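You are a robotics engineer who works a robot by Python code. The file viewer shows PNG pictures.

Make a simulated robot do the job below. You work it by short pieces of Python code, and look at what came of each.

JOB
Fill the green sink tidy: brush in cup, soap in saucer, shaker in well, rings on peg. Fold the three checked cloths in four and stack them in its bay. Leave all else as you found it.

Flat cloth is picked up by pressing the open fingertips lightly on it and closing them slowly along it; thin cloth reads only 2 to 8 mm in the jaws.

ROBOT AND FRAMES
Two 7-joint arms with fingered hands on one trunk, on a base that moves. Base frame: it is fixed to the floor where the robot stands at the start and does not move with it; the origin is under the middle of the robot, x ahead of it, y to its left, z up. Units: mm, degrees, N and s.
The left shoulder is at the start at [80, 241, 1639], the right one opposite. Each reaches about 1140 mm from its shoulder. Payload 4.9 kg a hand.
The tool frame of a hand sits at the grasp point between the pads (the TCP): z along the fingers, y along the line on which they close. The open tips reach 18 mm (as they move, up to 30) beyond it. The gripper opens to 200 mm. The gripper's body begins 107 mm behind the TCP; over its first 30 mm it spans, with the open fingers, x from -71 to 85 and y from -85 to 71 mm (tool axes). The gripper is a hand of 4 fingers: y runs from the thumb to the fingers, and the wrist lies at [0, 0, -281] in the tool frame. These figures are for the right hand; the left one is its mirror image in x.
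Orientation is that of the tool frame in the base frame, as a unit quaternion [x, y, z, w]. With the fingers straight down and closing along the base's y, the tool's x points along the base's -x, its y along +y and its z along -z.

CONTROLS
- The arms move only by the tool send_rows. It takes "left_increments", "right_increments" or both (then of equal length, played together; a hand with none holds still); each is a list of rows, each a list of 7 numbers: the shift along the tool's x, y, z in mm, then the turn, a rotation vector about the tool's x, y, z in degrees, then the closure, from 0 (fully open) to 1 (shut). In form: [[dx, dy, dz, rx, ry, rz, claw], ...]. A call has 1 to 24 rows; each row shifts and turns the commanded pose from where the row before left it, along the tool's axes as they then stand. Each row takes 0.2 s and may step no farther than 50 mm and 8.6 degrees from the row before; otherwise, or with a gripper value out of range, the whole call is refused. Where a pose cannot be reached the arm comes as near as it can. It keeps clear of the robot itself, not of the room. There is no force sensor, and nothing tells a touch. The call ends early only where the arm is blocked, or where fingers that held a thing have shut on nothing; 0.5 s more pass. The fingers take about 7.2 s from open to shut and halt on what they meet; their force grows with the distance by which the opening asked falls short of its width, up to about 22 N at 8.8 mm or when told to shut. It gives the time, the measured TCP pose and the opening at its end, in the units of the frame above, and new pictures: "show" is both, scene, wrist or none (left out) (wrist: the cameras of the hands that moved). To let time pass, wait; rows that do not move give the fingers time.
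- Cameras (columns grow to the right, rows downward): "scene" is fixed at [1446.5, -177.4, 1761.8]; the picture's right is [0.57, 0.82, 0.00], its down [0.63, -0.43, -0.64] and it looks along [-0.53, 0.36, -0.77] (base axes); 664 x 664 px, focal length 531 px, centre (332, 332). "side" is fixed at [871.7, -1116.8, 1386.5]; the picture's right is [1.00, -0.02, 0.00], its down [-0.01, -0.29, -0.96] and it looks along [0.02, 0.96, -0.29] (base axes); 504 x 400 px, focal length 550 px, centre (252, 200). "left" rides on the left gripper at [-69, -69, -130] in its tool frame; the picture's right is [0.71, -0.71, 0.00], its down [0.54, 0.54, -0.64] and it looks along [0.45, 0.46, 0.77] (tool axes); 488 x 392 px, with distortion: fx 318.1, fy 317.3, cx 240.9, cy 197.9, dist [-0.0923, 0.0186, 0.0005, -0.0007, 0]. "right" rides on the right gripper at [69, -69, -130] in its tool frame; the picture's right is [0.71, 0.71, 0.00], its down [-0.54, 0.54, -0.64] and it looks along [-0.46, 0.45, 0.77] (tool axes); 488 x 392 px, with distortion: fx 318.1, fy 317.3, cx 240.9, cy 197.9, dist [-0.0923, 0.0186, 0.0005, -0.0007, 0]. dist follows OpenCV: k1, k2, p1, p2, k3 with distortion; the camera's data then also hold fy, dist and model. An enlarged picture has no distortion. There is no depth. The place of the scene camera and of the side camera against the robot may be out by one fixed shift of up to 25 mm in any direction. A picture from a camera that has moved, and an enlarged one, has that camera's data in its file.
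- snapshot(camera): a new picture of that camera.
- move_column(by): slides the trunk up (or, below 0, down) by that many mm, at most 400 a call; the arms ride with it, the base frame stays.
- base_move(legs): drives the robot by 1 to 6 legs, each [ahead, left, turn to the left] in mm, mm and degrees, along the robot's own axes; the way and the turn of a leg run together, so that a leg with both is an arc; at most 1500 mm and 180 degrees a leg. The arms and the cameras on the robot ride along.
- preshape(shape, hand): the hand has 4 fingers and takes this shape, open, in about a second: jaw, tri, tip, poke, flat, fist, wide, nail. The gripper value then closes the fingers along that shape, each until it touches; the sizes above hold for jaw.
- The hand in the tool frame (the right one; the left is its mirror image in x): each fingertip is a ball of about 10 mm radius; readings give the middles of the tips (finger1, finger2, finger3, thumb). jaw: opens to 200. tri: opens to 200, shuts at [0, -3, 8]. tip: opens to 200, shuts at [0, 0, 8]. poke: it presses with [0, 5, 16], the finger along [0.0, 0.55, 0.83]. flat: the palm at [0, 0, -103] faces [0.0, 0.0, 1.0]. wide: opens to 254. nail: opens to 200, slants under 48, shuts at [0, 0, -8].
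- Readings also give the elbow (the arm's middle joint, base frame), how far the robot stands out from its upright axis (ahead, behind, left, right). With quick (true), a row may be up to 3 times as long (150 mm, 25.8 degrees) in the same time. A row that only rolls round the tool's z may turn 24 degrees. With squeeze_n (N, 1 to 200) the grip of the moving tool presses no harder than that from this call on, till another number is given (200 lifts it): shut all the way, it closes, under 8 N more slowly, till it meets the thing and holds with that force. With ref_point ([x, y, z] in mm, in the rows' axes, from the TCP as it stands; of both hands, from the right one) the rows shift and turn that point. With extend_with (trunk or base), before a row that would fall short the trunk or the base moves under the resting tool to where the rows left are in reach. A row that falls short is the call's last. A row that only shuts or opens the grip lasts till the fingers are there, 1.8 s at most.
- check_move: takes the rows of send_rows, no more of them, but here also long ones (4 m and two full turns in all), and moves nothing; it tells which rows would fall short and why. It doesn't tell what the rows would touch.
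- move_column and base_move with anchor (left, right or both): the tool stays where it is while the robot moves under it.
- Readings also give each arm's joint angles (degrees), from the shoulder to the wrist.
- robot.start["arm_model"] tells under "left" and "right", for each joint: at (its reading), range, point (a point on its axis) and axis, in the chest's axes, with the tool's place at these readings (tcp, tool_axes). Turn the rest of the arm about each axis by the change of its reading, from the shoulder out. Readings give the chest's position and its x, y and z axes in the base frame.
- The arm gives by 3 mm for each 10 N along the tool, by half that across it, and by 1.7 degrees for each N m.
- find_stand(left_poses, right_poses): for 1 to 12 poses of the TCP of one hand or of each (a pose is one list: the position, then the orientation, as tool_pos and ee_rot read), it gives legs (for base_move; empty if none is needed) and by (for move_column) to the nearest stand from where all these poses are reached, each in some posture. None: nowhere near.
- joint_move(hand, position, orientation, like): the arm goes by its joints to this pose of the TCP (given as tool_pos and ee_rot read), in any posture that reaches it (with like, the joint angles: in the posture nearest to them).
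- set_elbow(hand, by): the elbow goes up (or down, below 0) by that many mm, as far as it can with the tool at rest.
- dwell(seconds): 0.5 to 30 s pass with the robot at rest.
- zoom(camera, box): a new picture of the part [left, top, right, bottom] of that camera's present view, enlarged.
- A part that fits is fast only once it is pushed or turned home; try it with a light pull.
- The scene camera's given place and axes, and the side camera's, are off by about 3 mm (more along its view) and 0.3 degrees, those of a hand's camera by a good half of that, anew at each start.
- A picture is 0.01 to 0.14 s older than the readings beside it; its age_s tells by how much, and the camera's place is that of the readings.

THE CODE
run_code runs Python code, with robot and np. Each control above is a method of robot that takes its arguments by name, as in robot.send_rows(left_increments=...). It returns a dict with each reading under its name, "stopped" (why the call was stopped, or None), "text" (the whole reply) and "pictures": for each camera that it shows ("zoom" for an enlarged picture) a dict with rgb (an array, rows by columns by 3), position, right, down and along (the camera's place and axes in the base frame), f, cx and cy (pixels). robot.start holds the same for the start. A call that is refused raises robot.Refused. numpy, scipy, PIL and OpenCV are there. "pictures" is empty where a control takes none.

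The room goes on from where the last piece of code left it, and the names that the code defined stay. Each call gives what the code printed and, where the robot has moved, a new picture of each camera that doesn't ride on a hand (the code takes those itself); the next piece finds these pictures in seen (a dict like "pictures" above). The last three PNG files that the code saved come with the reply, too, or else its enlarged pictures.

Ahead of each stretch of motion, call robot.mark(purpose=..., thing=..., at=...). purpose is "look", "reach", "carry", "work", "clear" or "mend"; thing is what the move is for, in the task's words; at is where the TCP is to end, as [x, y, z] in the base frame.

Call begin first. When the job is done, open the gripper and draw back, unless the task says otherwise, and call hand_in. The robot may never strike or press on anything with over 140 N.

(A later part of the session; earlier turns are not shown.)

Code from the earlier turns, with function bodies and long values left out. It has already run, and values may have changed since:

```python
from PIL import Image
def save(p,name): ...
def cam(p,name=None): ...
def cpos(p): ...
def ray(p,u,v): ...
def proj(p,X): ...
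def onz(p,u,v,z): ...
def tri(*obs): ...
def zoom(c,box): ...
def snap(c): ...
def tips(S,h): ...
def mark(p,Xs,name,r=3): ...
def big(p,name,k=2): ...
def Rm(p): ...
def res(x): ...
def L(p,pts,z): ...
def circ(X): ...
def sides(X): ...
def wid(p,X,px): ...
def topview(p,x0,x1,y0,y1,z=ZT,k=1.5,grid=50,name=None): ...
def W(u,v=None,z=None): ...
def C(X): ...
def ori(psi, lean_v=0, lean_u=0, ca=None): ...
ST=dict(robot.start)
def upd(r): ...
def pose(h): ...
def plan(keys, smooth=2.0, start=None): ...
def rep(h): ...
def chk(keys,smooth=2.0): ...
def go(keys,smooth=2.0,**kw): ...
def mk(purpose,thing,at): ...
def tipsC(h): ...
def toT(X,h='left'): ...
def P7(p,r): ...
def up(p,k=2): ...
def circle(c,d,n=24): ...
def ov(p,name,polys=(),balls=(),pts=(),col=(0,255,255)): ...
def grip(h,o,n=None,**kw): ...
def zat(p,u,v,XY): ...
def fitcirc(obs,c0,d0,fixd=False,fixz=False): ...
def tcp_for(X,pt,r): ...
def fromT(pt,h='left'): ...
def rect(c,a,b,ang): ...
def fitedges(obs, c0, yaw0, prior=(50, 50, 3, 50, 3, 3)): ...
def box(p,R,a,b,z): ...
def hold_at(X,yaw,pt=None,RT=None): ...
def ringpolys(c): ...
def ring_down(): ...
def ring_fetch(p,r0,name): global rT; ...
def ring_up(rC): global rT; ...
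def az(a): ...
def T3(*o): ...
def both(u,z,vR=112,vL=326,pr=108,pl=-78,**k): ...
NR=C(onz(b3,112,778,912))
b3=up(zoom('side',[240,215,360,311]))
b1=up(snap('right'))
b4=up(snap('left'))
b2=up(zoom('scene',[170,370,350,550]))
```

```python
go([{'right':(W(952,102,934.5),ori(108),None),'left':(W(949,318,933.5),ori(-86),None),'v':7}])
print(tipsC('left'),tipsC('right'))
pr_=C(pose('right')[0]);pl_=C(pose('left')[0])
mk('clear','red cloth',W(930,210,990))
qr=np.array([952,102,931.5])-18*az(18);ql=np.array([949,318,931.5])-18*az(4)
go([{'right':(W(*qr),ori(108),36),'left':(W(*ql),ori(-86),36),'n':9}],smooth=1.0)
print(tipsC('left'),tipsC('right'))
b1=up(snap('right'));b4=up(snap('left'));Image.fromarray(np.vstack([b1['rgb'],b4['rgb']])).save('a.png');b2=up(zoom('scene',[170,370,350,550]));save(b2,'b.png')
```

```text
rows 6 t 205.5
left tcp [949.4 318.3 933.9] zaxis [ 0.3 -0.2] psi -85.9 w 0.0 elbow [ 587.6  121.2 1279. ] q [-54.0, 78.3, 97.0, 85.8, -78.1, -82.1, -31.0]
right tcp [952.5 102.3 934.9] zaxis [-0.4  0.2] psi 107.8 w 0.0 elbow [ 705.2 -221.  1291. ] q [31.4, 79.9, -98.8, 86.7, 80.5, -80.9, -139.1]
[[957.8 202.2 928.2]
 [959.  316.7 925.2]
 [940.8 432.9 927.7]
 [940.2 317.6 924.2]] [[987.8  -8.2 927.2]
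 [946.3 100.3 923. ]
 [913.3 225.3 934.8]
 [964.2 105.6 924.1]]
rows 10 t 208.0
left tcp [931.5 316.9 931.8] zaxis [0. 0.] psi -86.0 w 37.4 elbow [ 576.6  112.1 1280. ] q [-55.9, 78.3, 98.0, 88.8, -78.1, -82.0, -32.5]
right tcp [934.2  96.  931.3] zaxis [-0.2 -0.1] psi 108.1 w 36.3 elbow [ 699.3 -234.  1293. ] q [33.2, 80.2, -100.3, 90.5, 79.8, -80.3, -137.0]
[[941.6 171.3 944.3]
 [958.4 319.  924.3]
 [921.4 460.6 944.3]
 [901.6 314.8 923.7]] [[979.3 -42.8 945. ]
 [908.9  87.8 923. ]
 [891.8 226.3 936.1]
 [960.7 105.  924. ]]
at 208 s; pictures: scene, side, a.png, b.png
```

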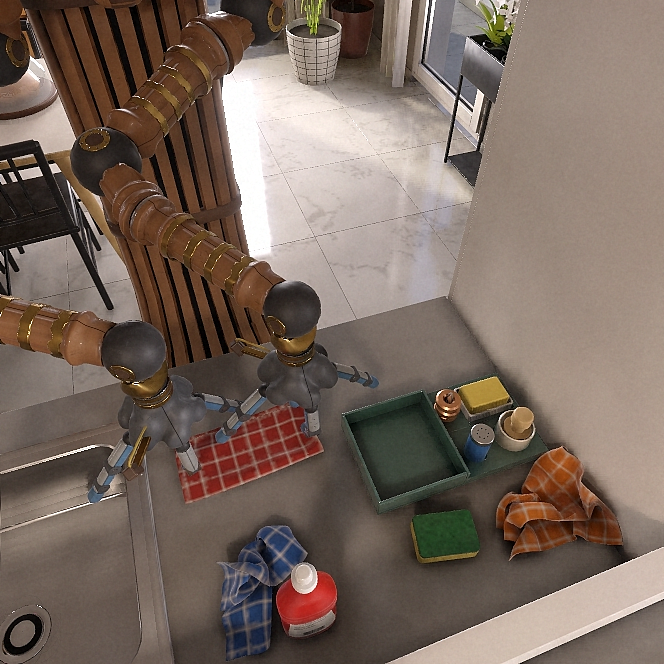

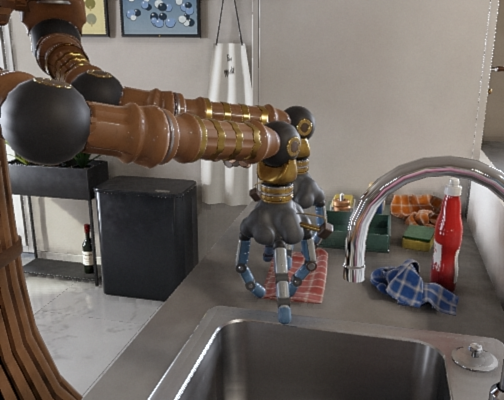

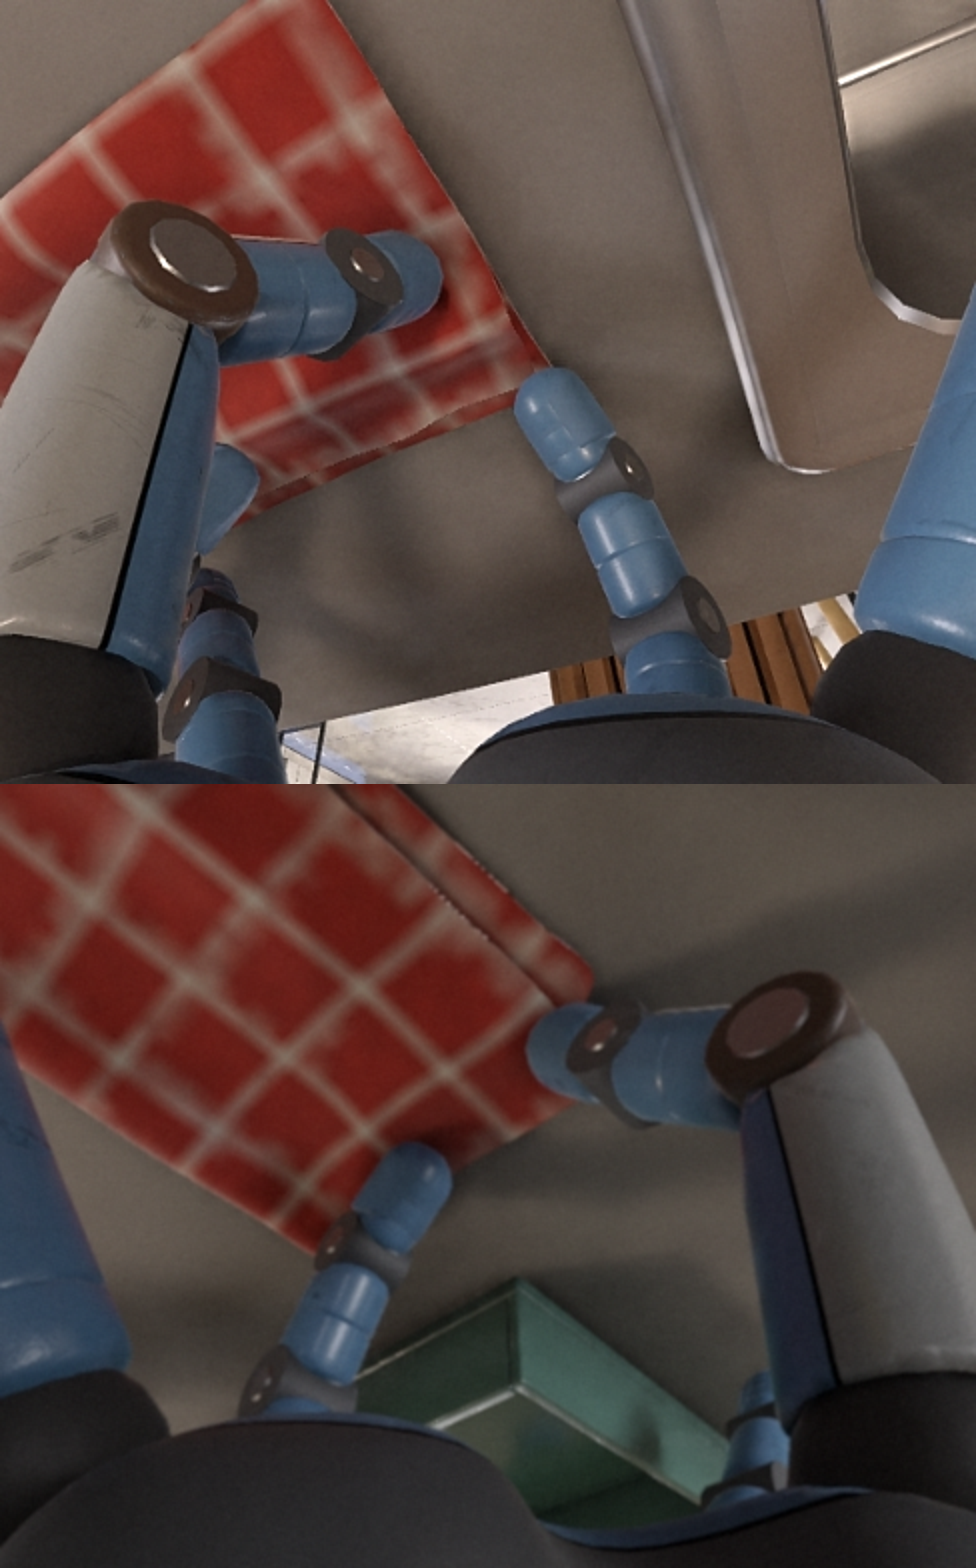

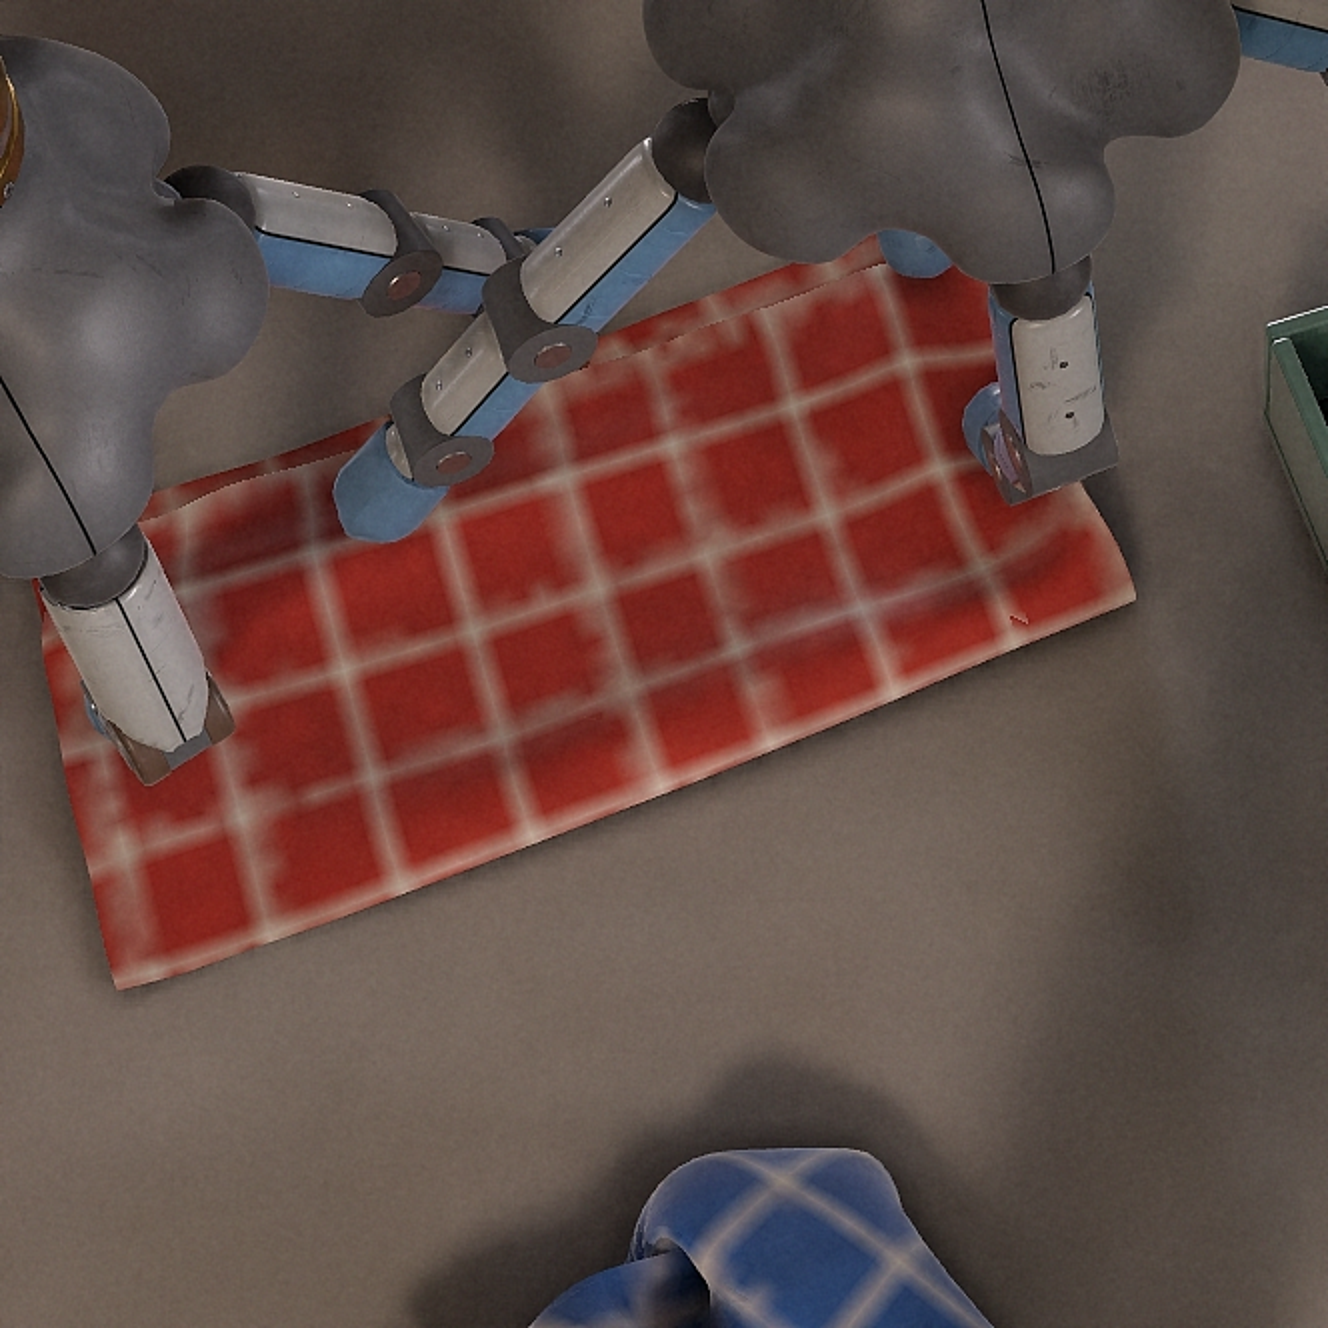

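```python
pr_,rr_=pose('right');pl_,rl_=pose('left')
mk('clear','red cloth',W(800,-70,1010))
keys=[{'right':(pr_+[0,0,30],rr_,40),'left':(pl_+[0,0,30],rl_,40),'v':15},
      {'right':(W(860,-10,1005),ori(100),40),'left':(W(940,315,1005),ori(-70),46)},
      {'right':(W(800,-70,1010),ori(90),40),'left':(W(955,305,1005),ori(3),46)}]
go(keys)
b4=up(snap('left'));save(b4,'a.png');b2=up(zoom('scene',[170,370,350,550]));save(b2,'b.png');b3=up(zoom('side',[240,215,360,311]));save(b3,'c.png')
```

```text
rows 17 t 211.9
left tcp [ 955.2  305.  1004.2] zaxis [-0.1  0.2] psi 2.9 w 43.3 elbow [ 590.   112.5 1335. ] q [-54.4, 85.4, 96.1, 86.4, -85.7, -83.6, 58.6]
right tcp [ 800.4  -70.1 1009.2] zaxis [0.5 0.1] psi 90.5 w 41.0 elbow [ 562.1 -405.3 1336. ] q [61.8, 85.8, -98.6, 120.6, 81.2, -84.7, -119.1]
at 212 s; pictures: scene, side, a.png, b.png, c.png
```

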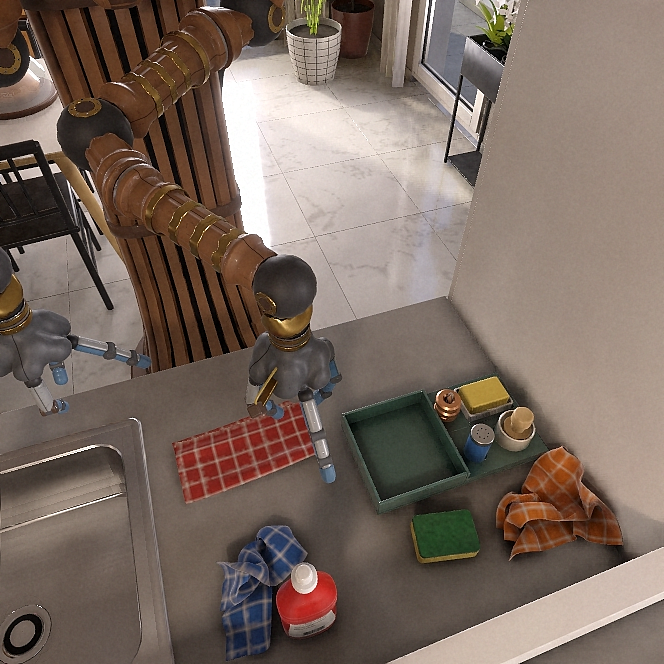

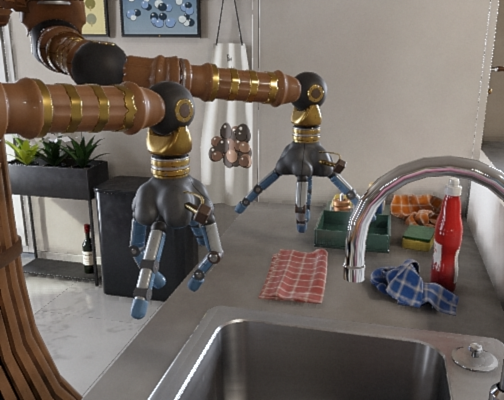

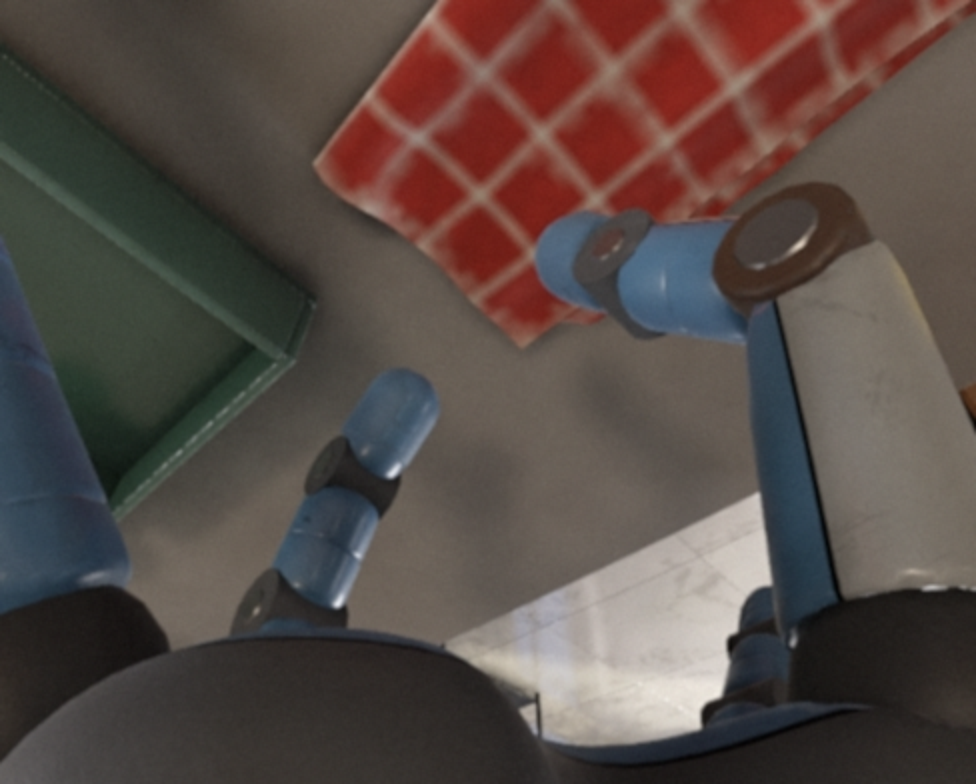

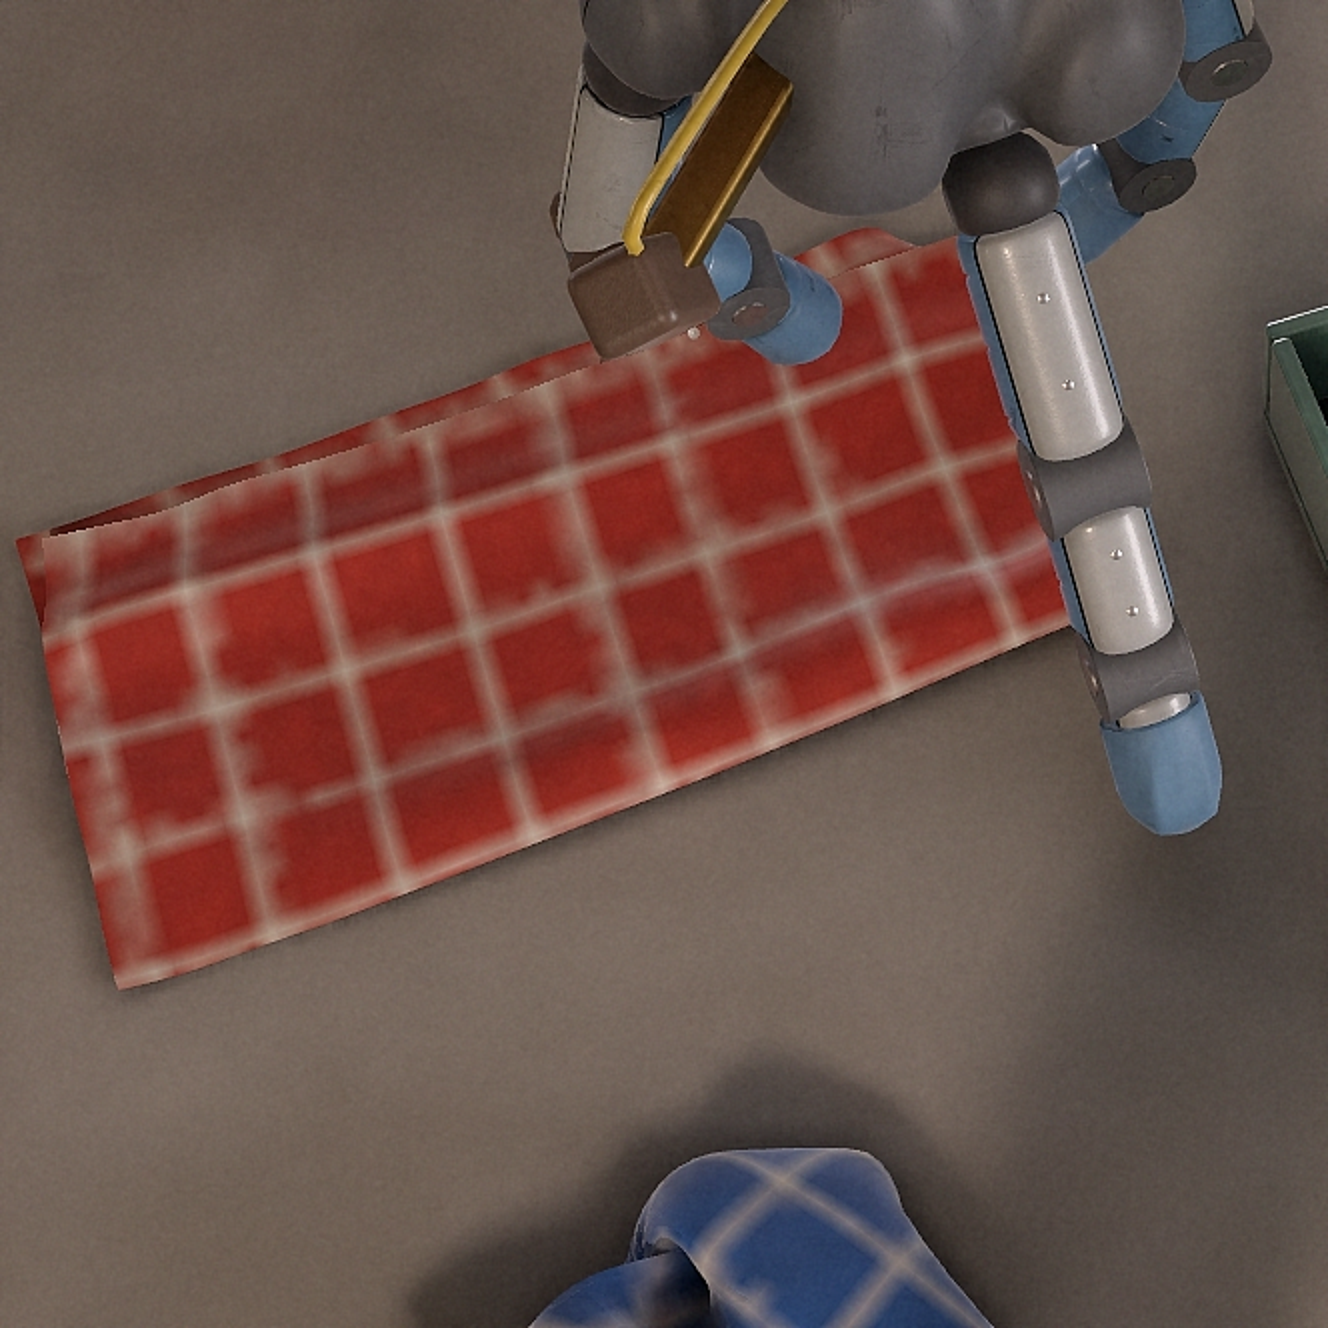

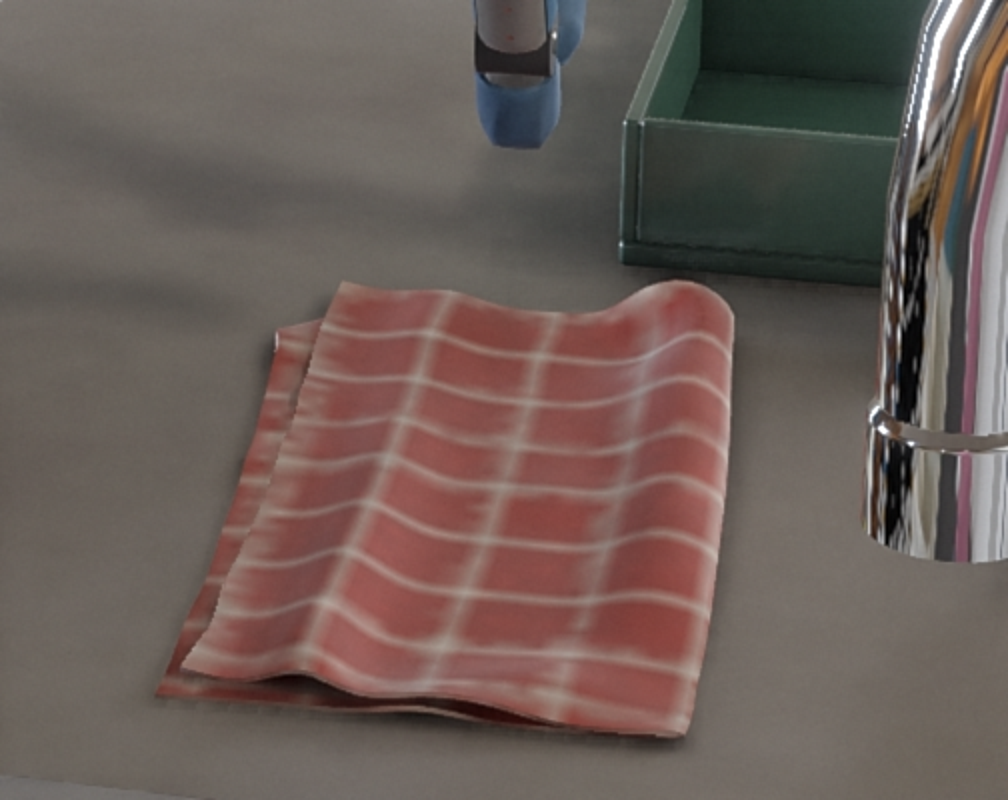

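```python
A1=T3((b4,523,348),(b3,343,283));A2=T3((b4,315,163),(b3,733,318));A3=T3((b2,17,540),(b3,157,694));A4=T3((b2,118,990),(b3,686,737));T3((b2,44,536),(b3,182,667));T3((b4,419,243),(b3,555,313))
print('sponge');sz=up(zoom('scene',[395,490,495,590]));ss=up(zoom('side',[385,210,455,266]))
bz=up(zoom('scene',[335,380,480,525]))
save(sz,'a.png');save(ss,'c.png');save(bz,'b.png')
```

```text
[900.  331.4 917. ] [0.1, 0.1]
[1008.8  334.1  916.6] [0.0, 0.0]
[904.8  83.1 911.9] [0.4, 0.4]
[1026.    88.3  913.9] [0.2, 0.2]
[908.8  90.  916.1] [0.7, 0.7]
[961.2 330.5 914.2] [1.1, 1.1]
sponge
at 212 s; pictures: a.png, c.png, b.png
```

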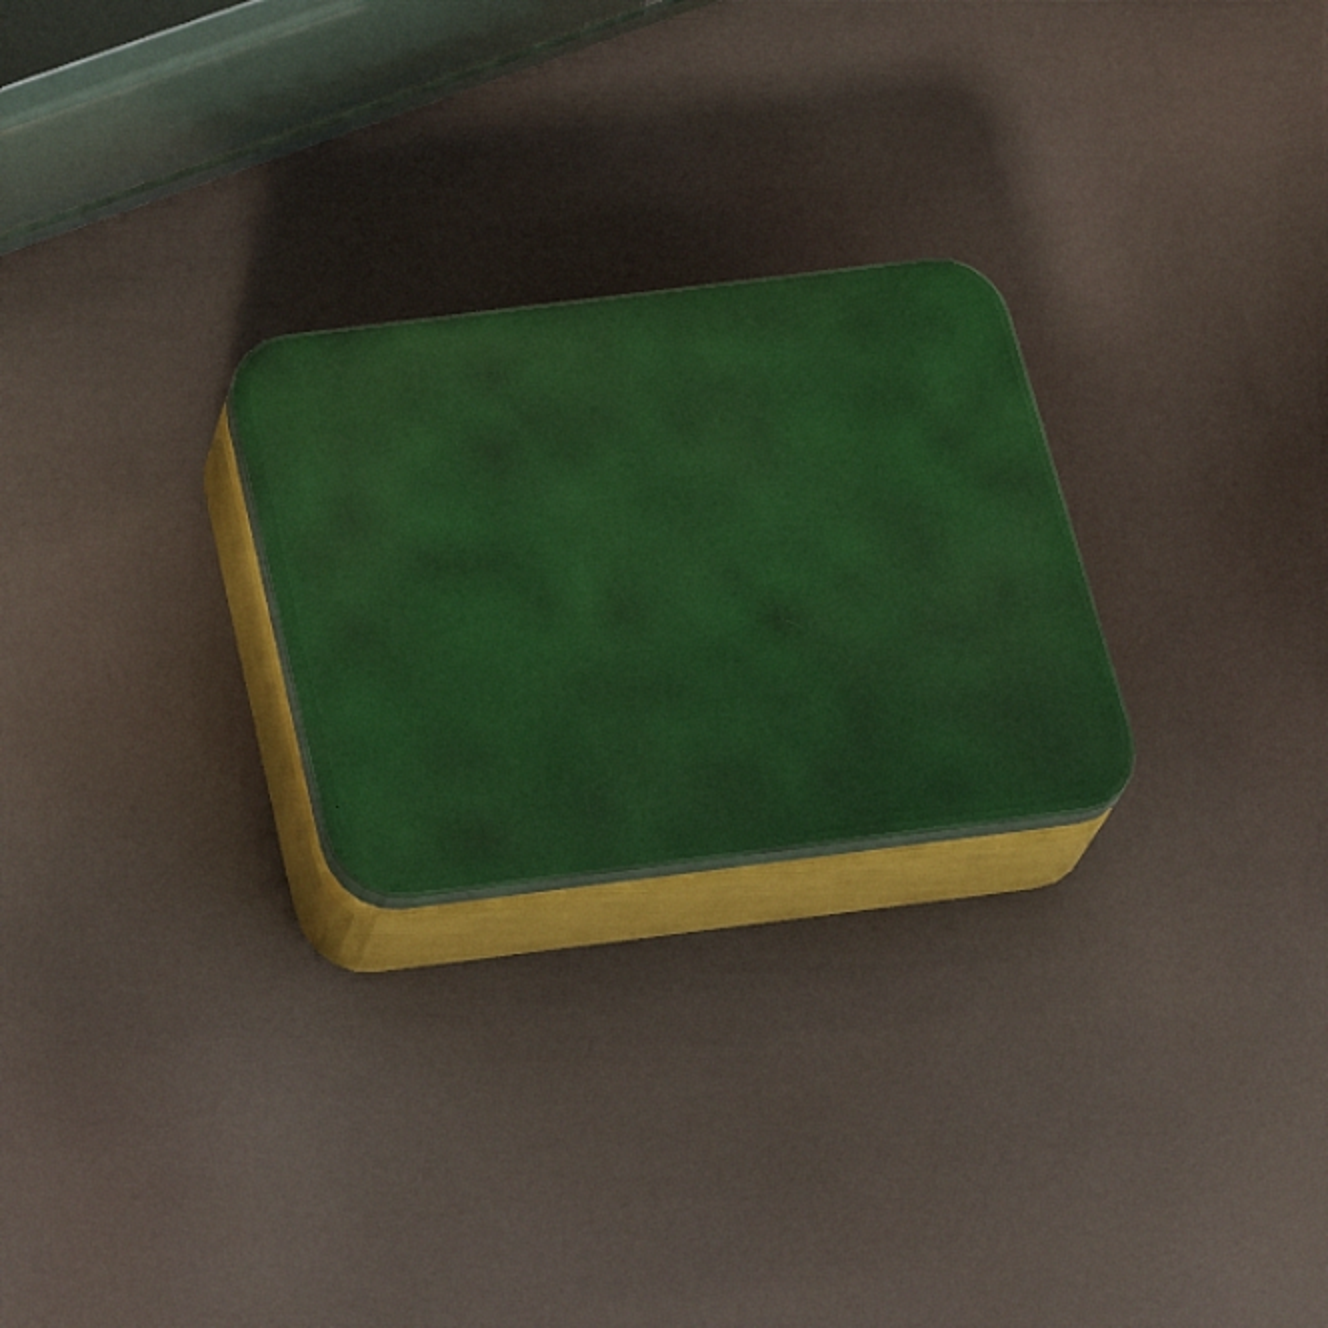

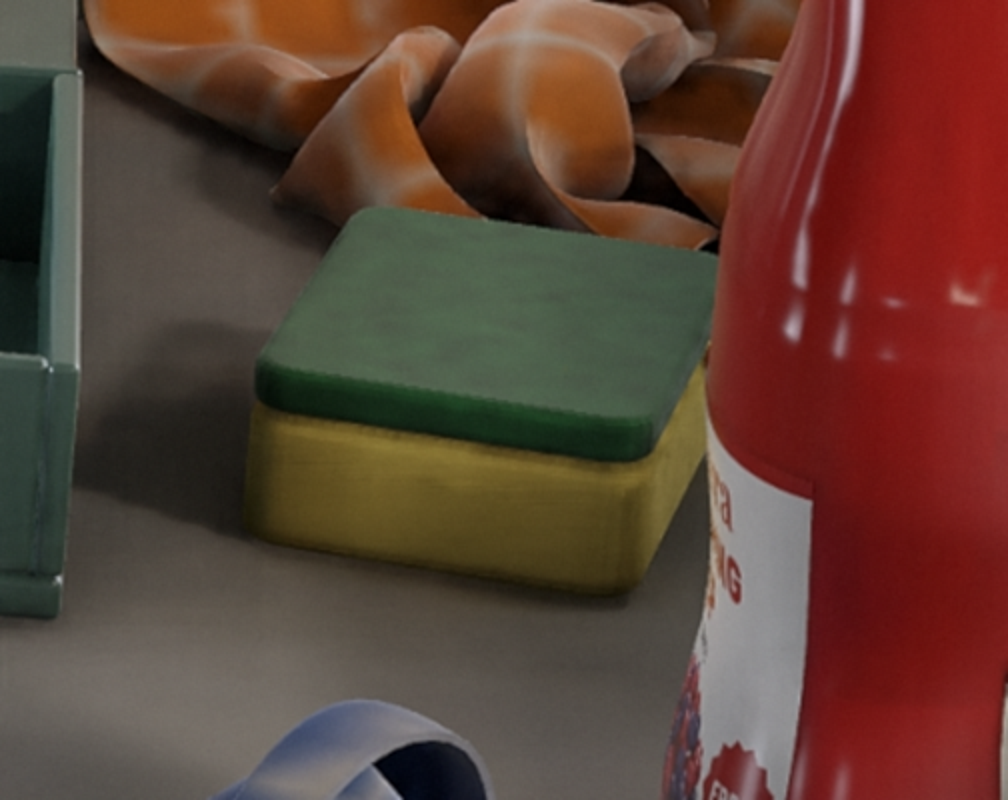

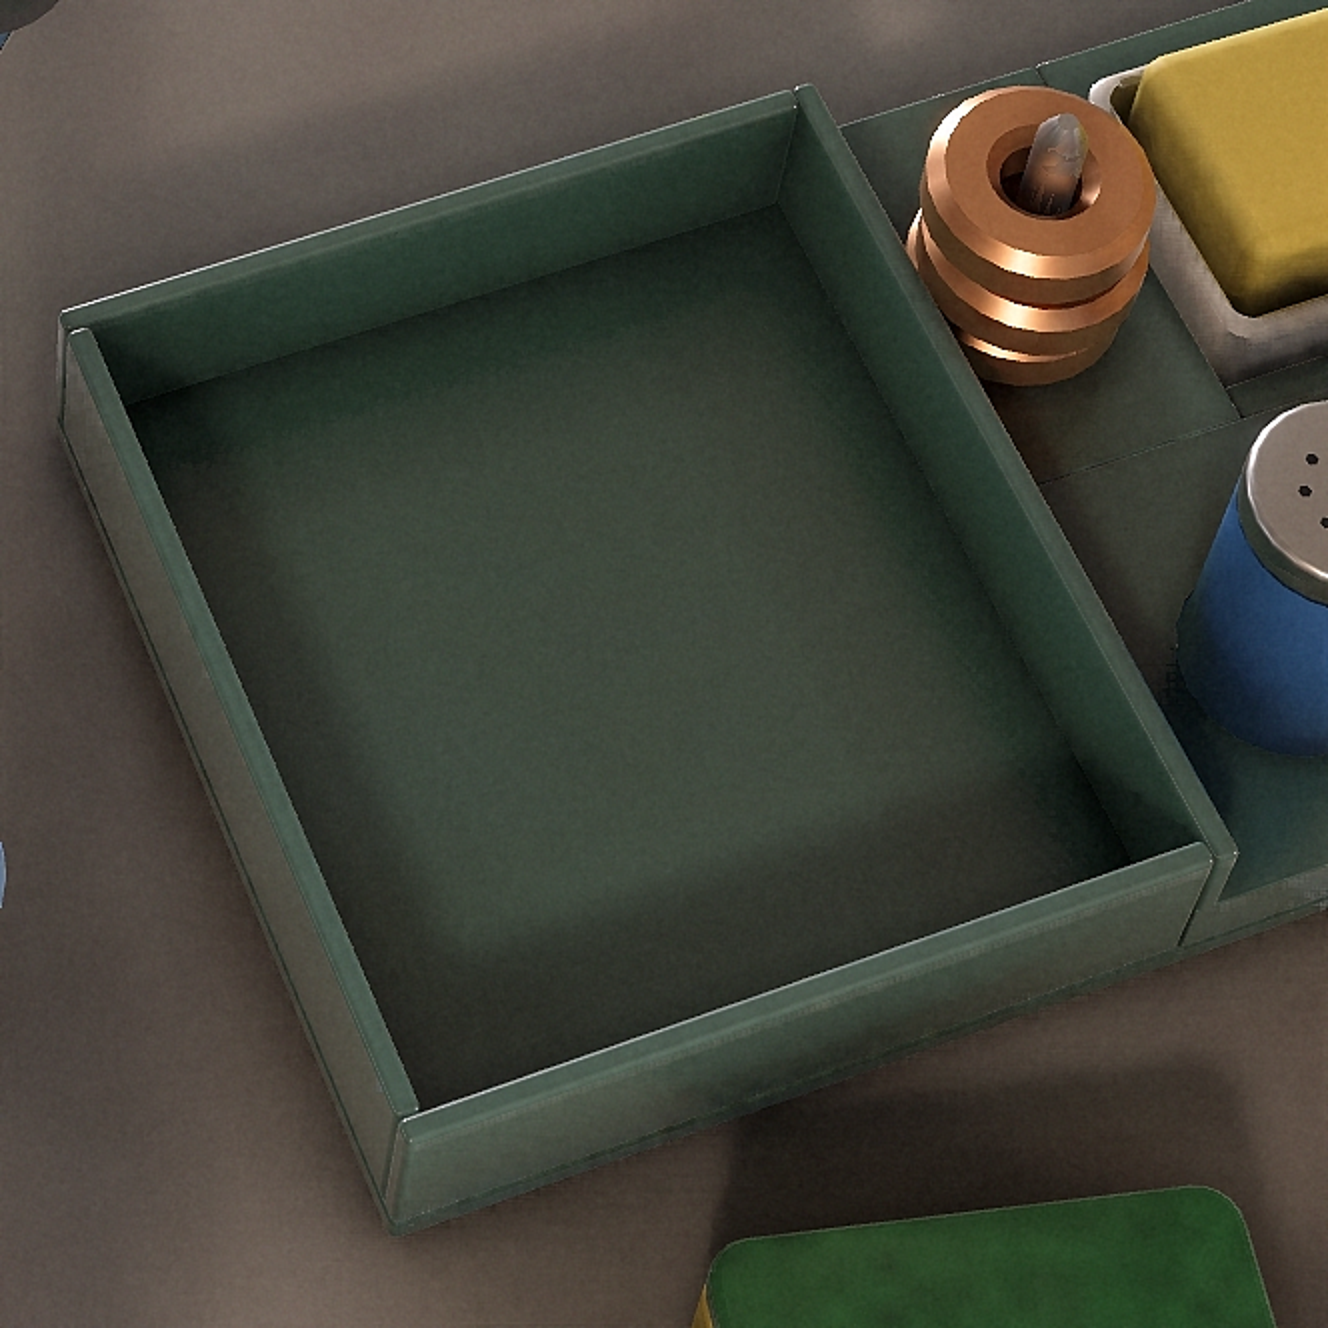

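```python
T3((sz,240,350),(ss,258,362));T3((sz,350,885),(ss,645,418));T3((sz,985,275),(ss,360,210))
print([C(onz(bz,*q,955.5)) for q in[(90,328),(795,105),(1195,842),(418,1110)]], zat(bz,778,205,onz(bz,795,105,955.5)))
gL=np.array([956,331.5-4-32,0]);print(gL)
mk('reach','red cloth',W(gL[0],gL[1],930))
go([{'left':(W(gL[0],gL[1],950),ori(2),46),'v':20},{'left':(W(gL[0],gL[1],930),ori(2),46),'v':7}])
print(tipsC('left'))
grip('left',0);rep('left')
save(up(zoom('left',[130,60,370,290])),'b.png');save(up(zoom('side',[255,215,345,287])),'c.png')
```

```text
[1175.9  426.7  942.6] [0.5, 0.5]
[1236.2  412.3  943.9] [0.3, 0.3]
[1195.4  515.5  940.8] [1.4, 1.4]
[array([977.1, 384.8, 955.5]), array([975.2, 535.3, 955.5]), array([1141.5,  535.2,  955.5]), array([1141.5,  384.9,  955.5])] 919.067706882181
[956.  295.5   0. ]
rows 8 t 213.9
left tcp [955.9 295.5 931. ] zaxis [ 0.1 -0.3] psi 2.3 w 45.2 elbow [ 590.1  119.8 1296. ] q [-53.9, 80.6, 99.8, 82.9, -81.1, -79.4, 59.7]
[[1101.7  301.3  943.6]
 [ 954.4  326.4  923. ]
 [ 811.9  289.7  943.4]
 [ 957.1  263.2  923.2]]
grip None 216.6 0.0 [[-129.5, 0.0, -2.3], [0.1, 9.5, 8.1], [131.0, -0.2, -1.0], [-0.4, -7.9, 10.0]]
left tcp [956.  295.3 931.9] zaxis [ 0.1 -0.5] psi 2.3 w 0.0 elbow [ 590.1  119.8 1296. ] q [-53.9, 80.6, 99.8, 82.9, -81.1, -79.4, 59.6]
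at 217 s; pictures: scene, side, b.png, c.png
```

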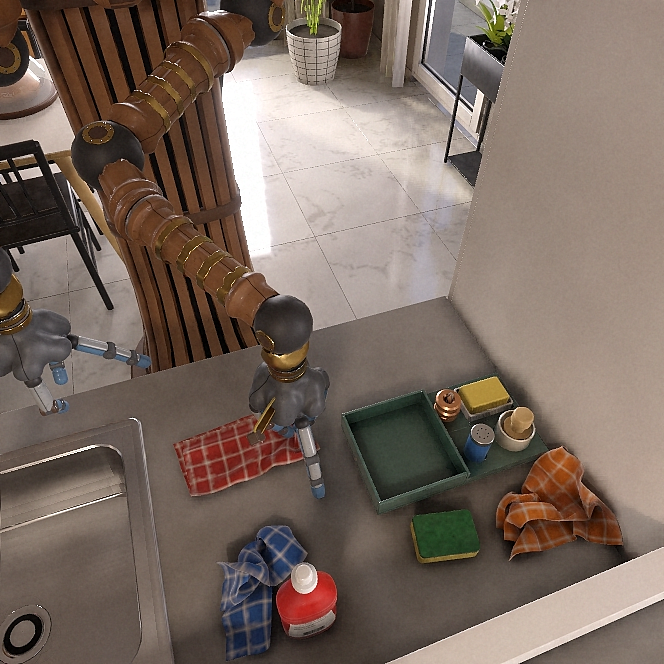

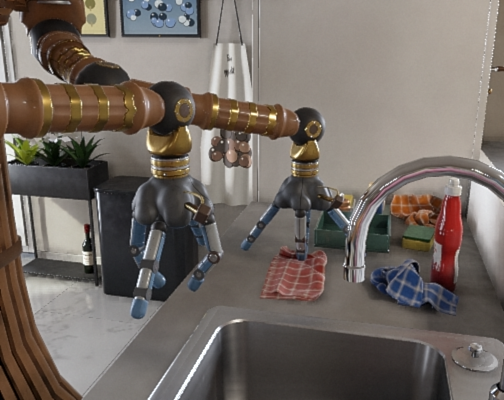

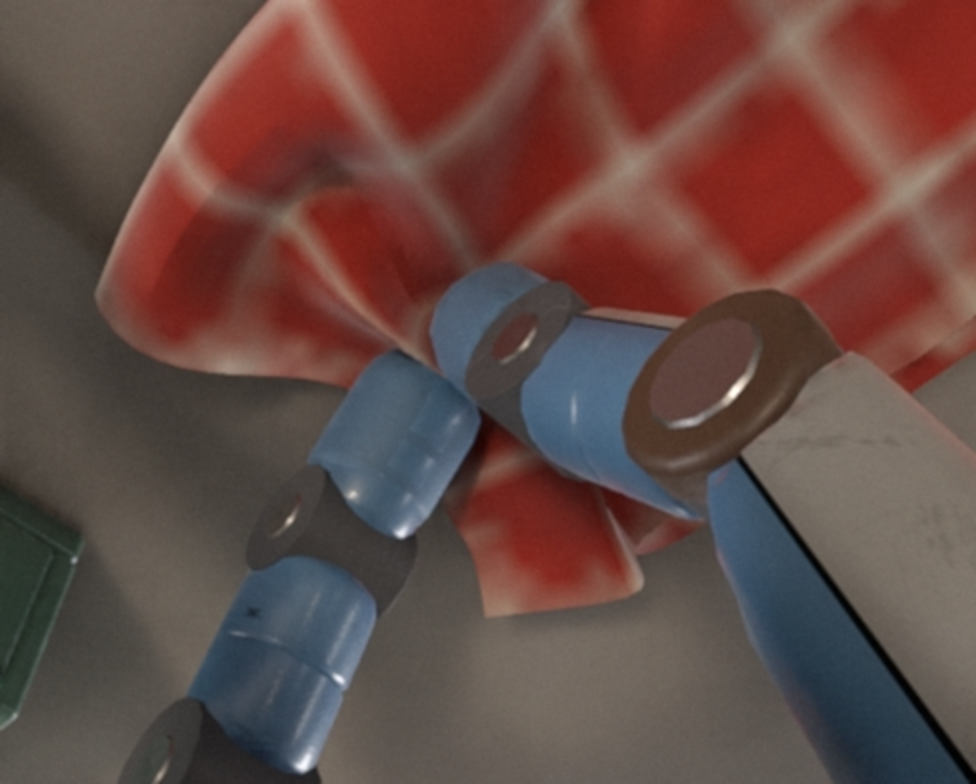

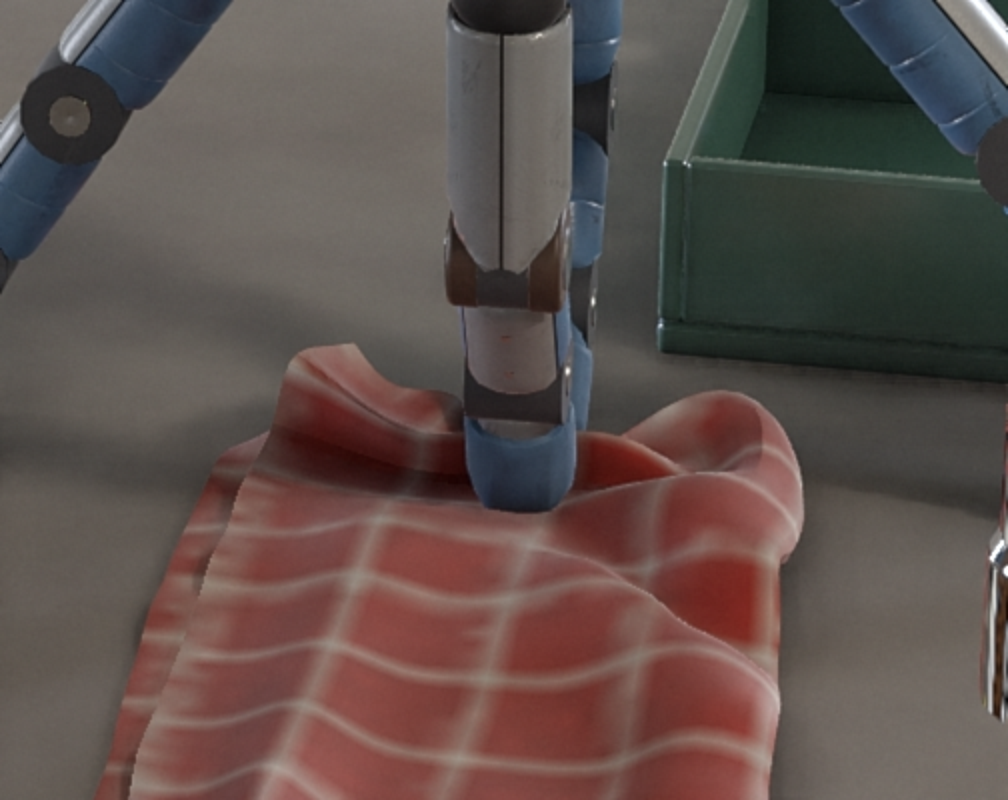

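```python
mk('carry','red cloth',W(1058,520,1160))
go([{'left':(W(956,290,985),ori(2),None),'v':12}])
print(ST['left_fingertips'])
save(up(zoom('left',[100,40,400,290])),'b.png');save(up(zoom('side',[245,205,355,293])),'c.png');save(up(snap('right')),'a.png')
```

```text
rows 7 t 218.4
left tcp [955.9 289.5 982.7] zaxis [-0.2  0.3] psi 1.8 w 0.0 elbow [ 586.4  110.5 1322. ] q [-55.0, 83.7, 96.9, 84.6, -84.4, -82.6, 59.5]
[[-115.7, 0.0, 6.5], [0.1, 9.5, 8.1], [116.3, 0.1, 6.1], [-0.4, -7.9, 10.0]]
at 218 s; pictures: scene, side, b.png, c.png, a.png
```

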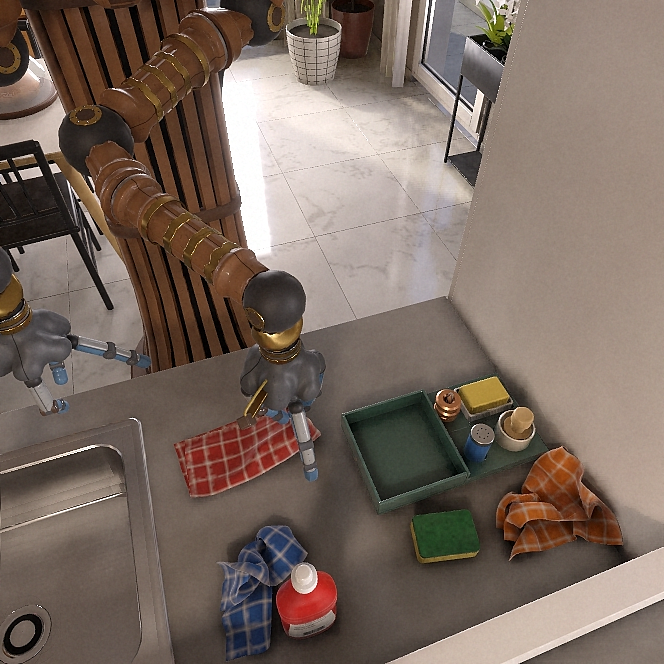

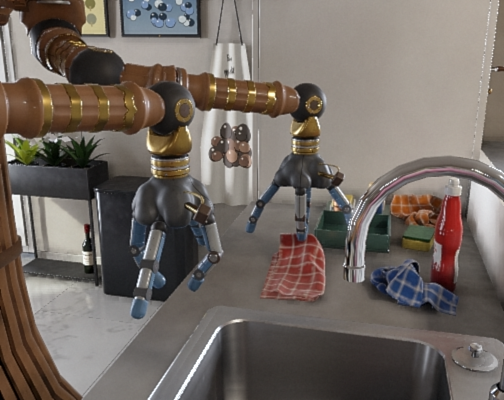

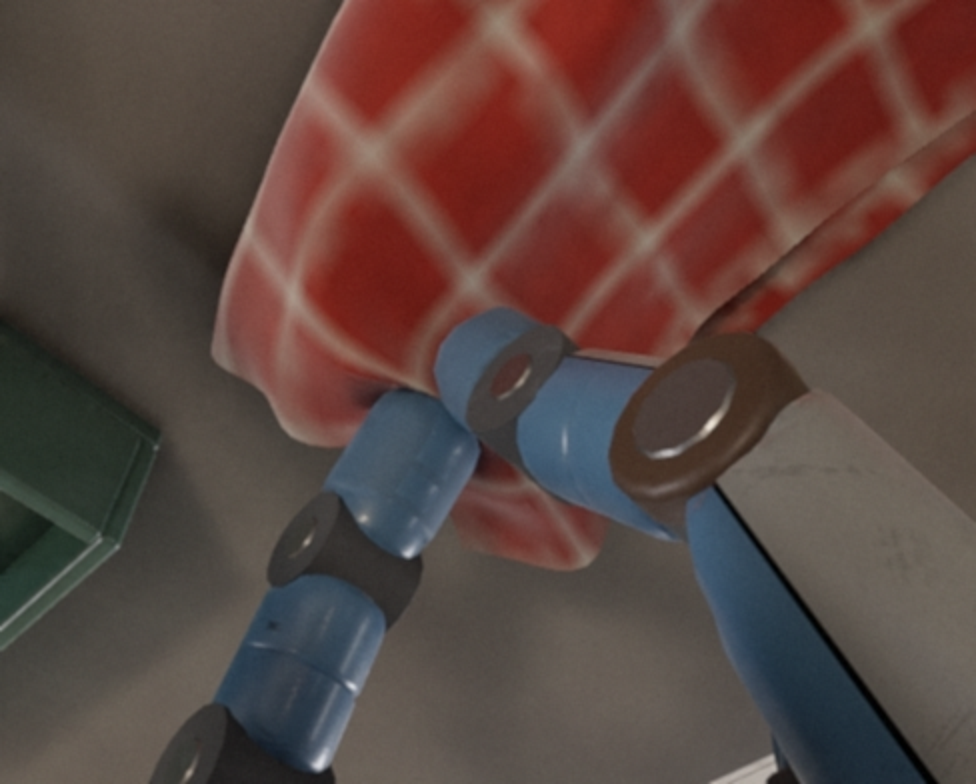

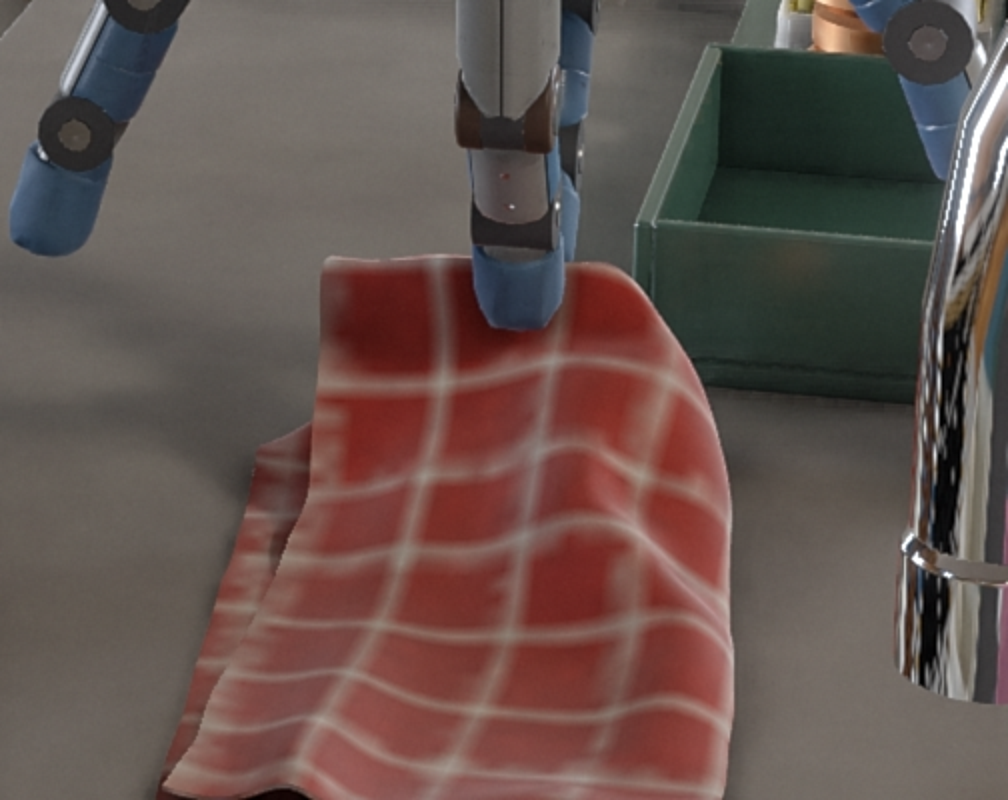

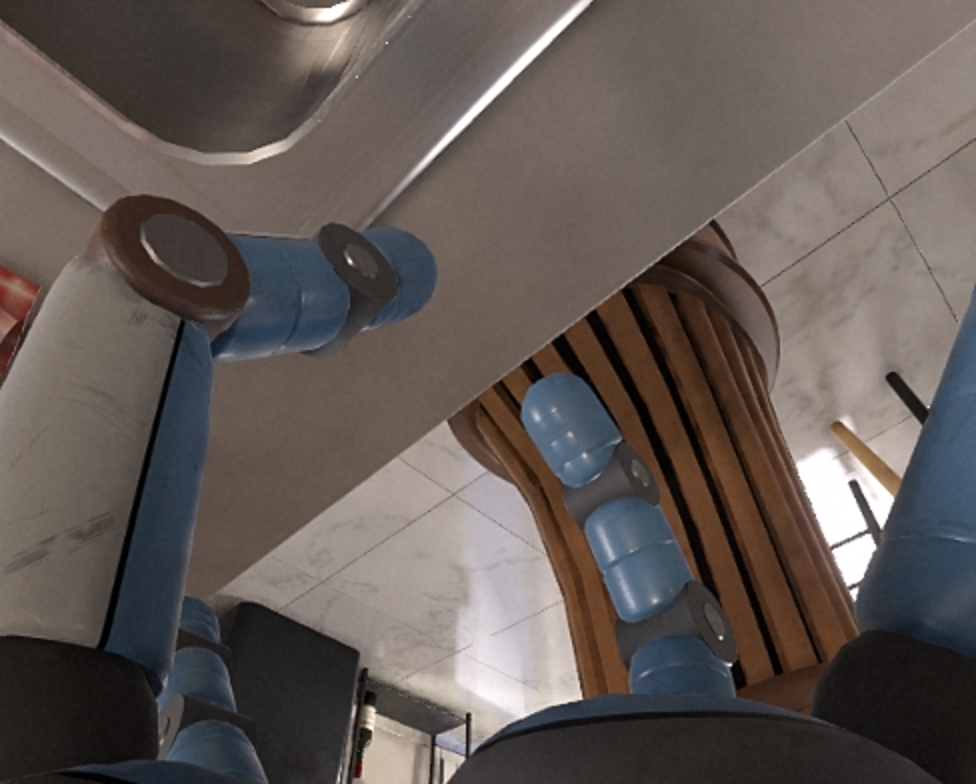

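```python
mk('mend','red cloth',W(956,295,932))
go([{'left':(W(956,293,950),ori(2),None),'v':14},{'left':(W(956,294,932.5),ori(2),None),'v':8}])
go([{'left':(W(956,296,931.5),ori(2),48),'n':10},{'left':(W(956,300,945),ori(2),56),'v':8}],smooth=1.0)
b4=up(zoom('left',[100,20,400,290]));save(b4,'a.png');b3=up(zoom('side',[245,215,355,303]));save(b3,'c.png');b2=up(zoom('scene',[170,370,350,550]));save(b2,'b.png')
```

```text
rows 7 t 220.1
left tcp [955.5 294.1 932.9] zaxis [0.1 0.2] psi 1.7 w 0.0 elbow [ 587.7  117.1 1295. ] q [-54.3, 80.5, 99.5, 83.0, -81.4, -79.4, 59.6]
rows 13 t 224.9
left tcp [956.8 299.4 945.3] zaxis [-0.1 -0.2] psi 2.3 w 56.9 elbow [ 591.3  119.1 1302. ] q [-53.8, 81.2, 98.8, 83.5, -81.7, -80.6, 59.2]
at 225 s; pictures: scene, side, a.png, c.png, b.png
```

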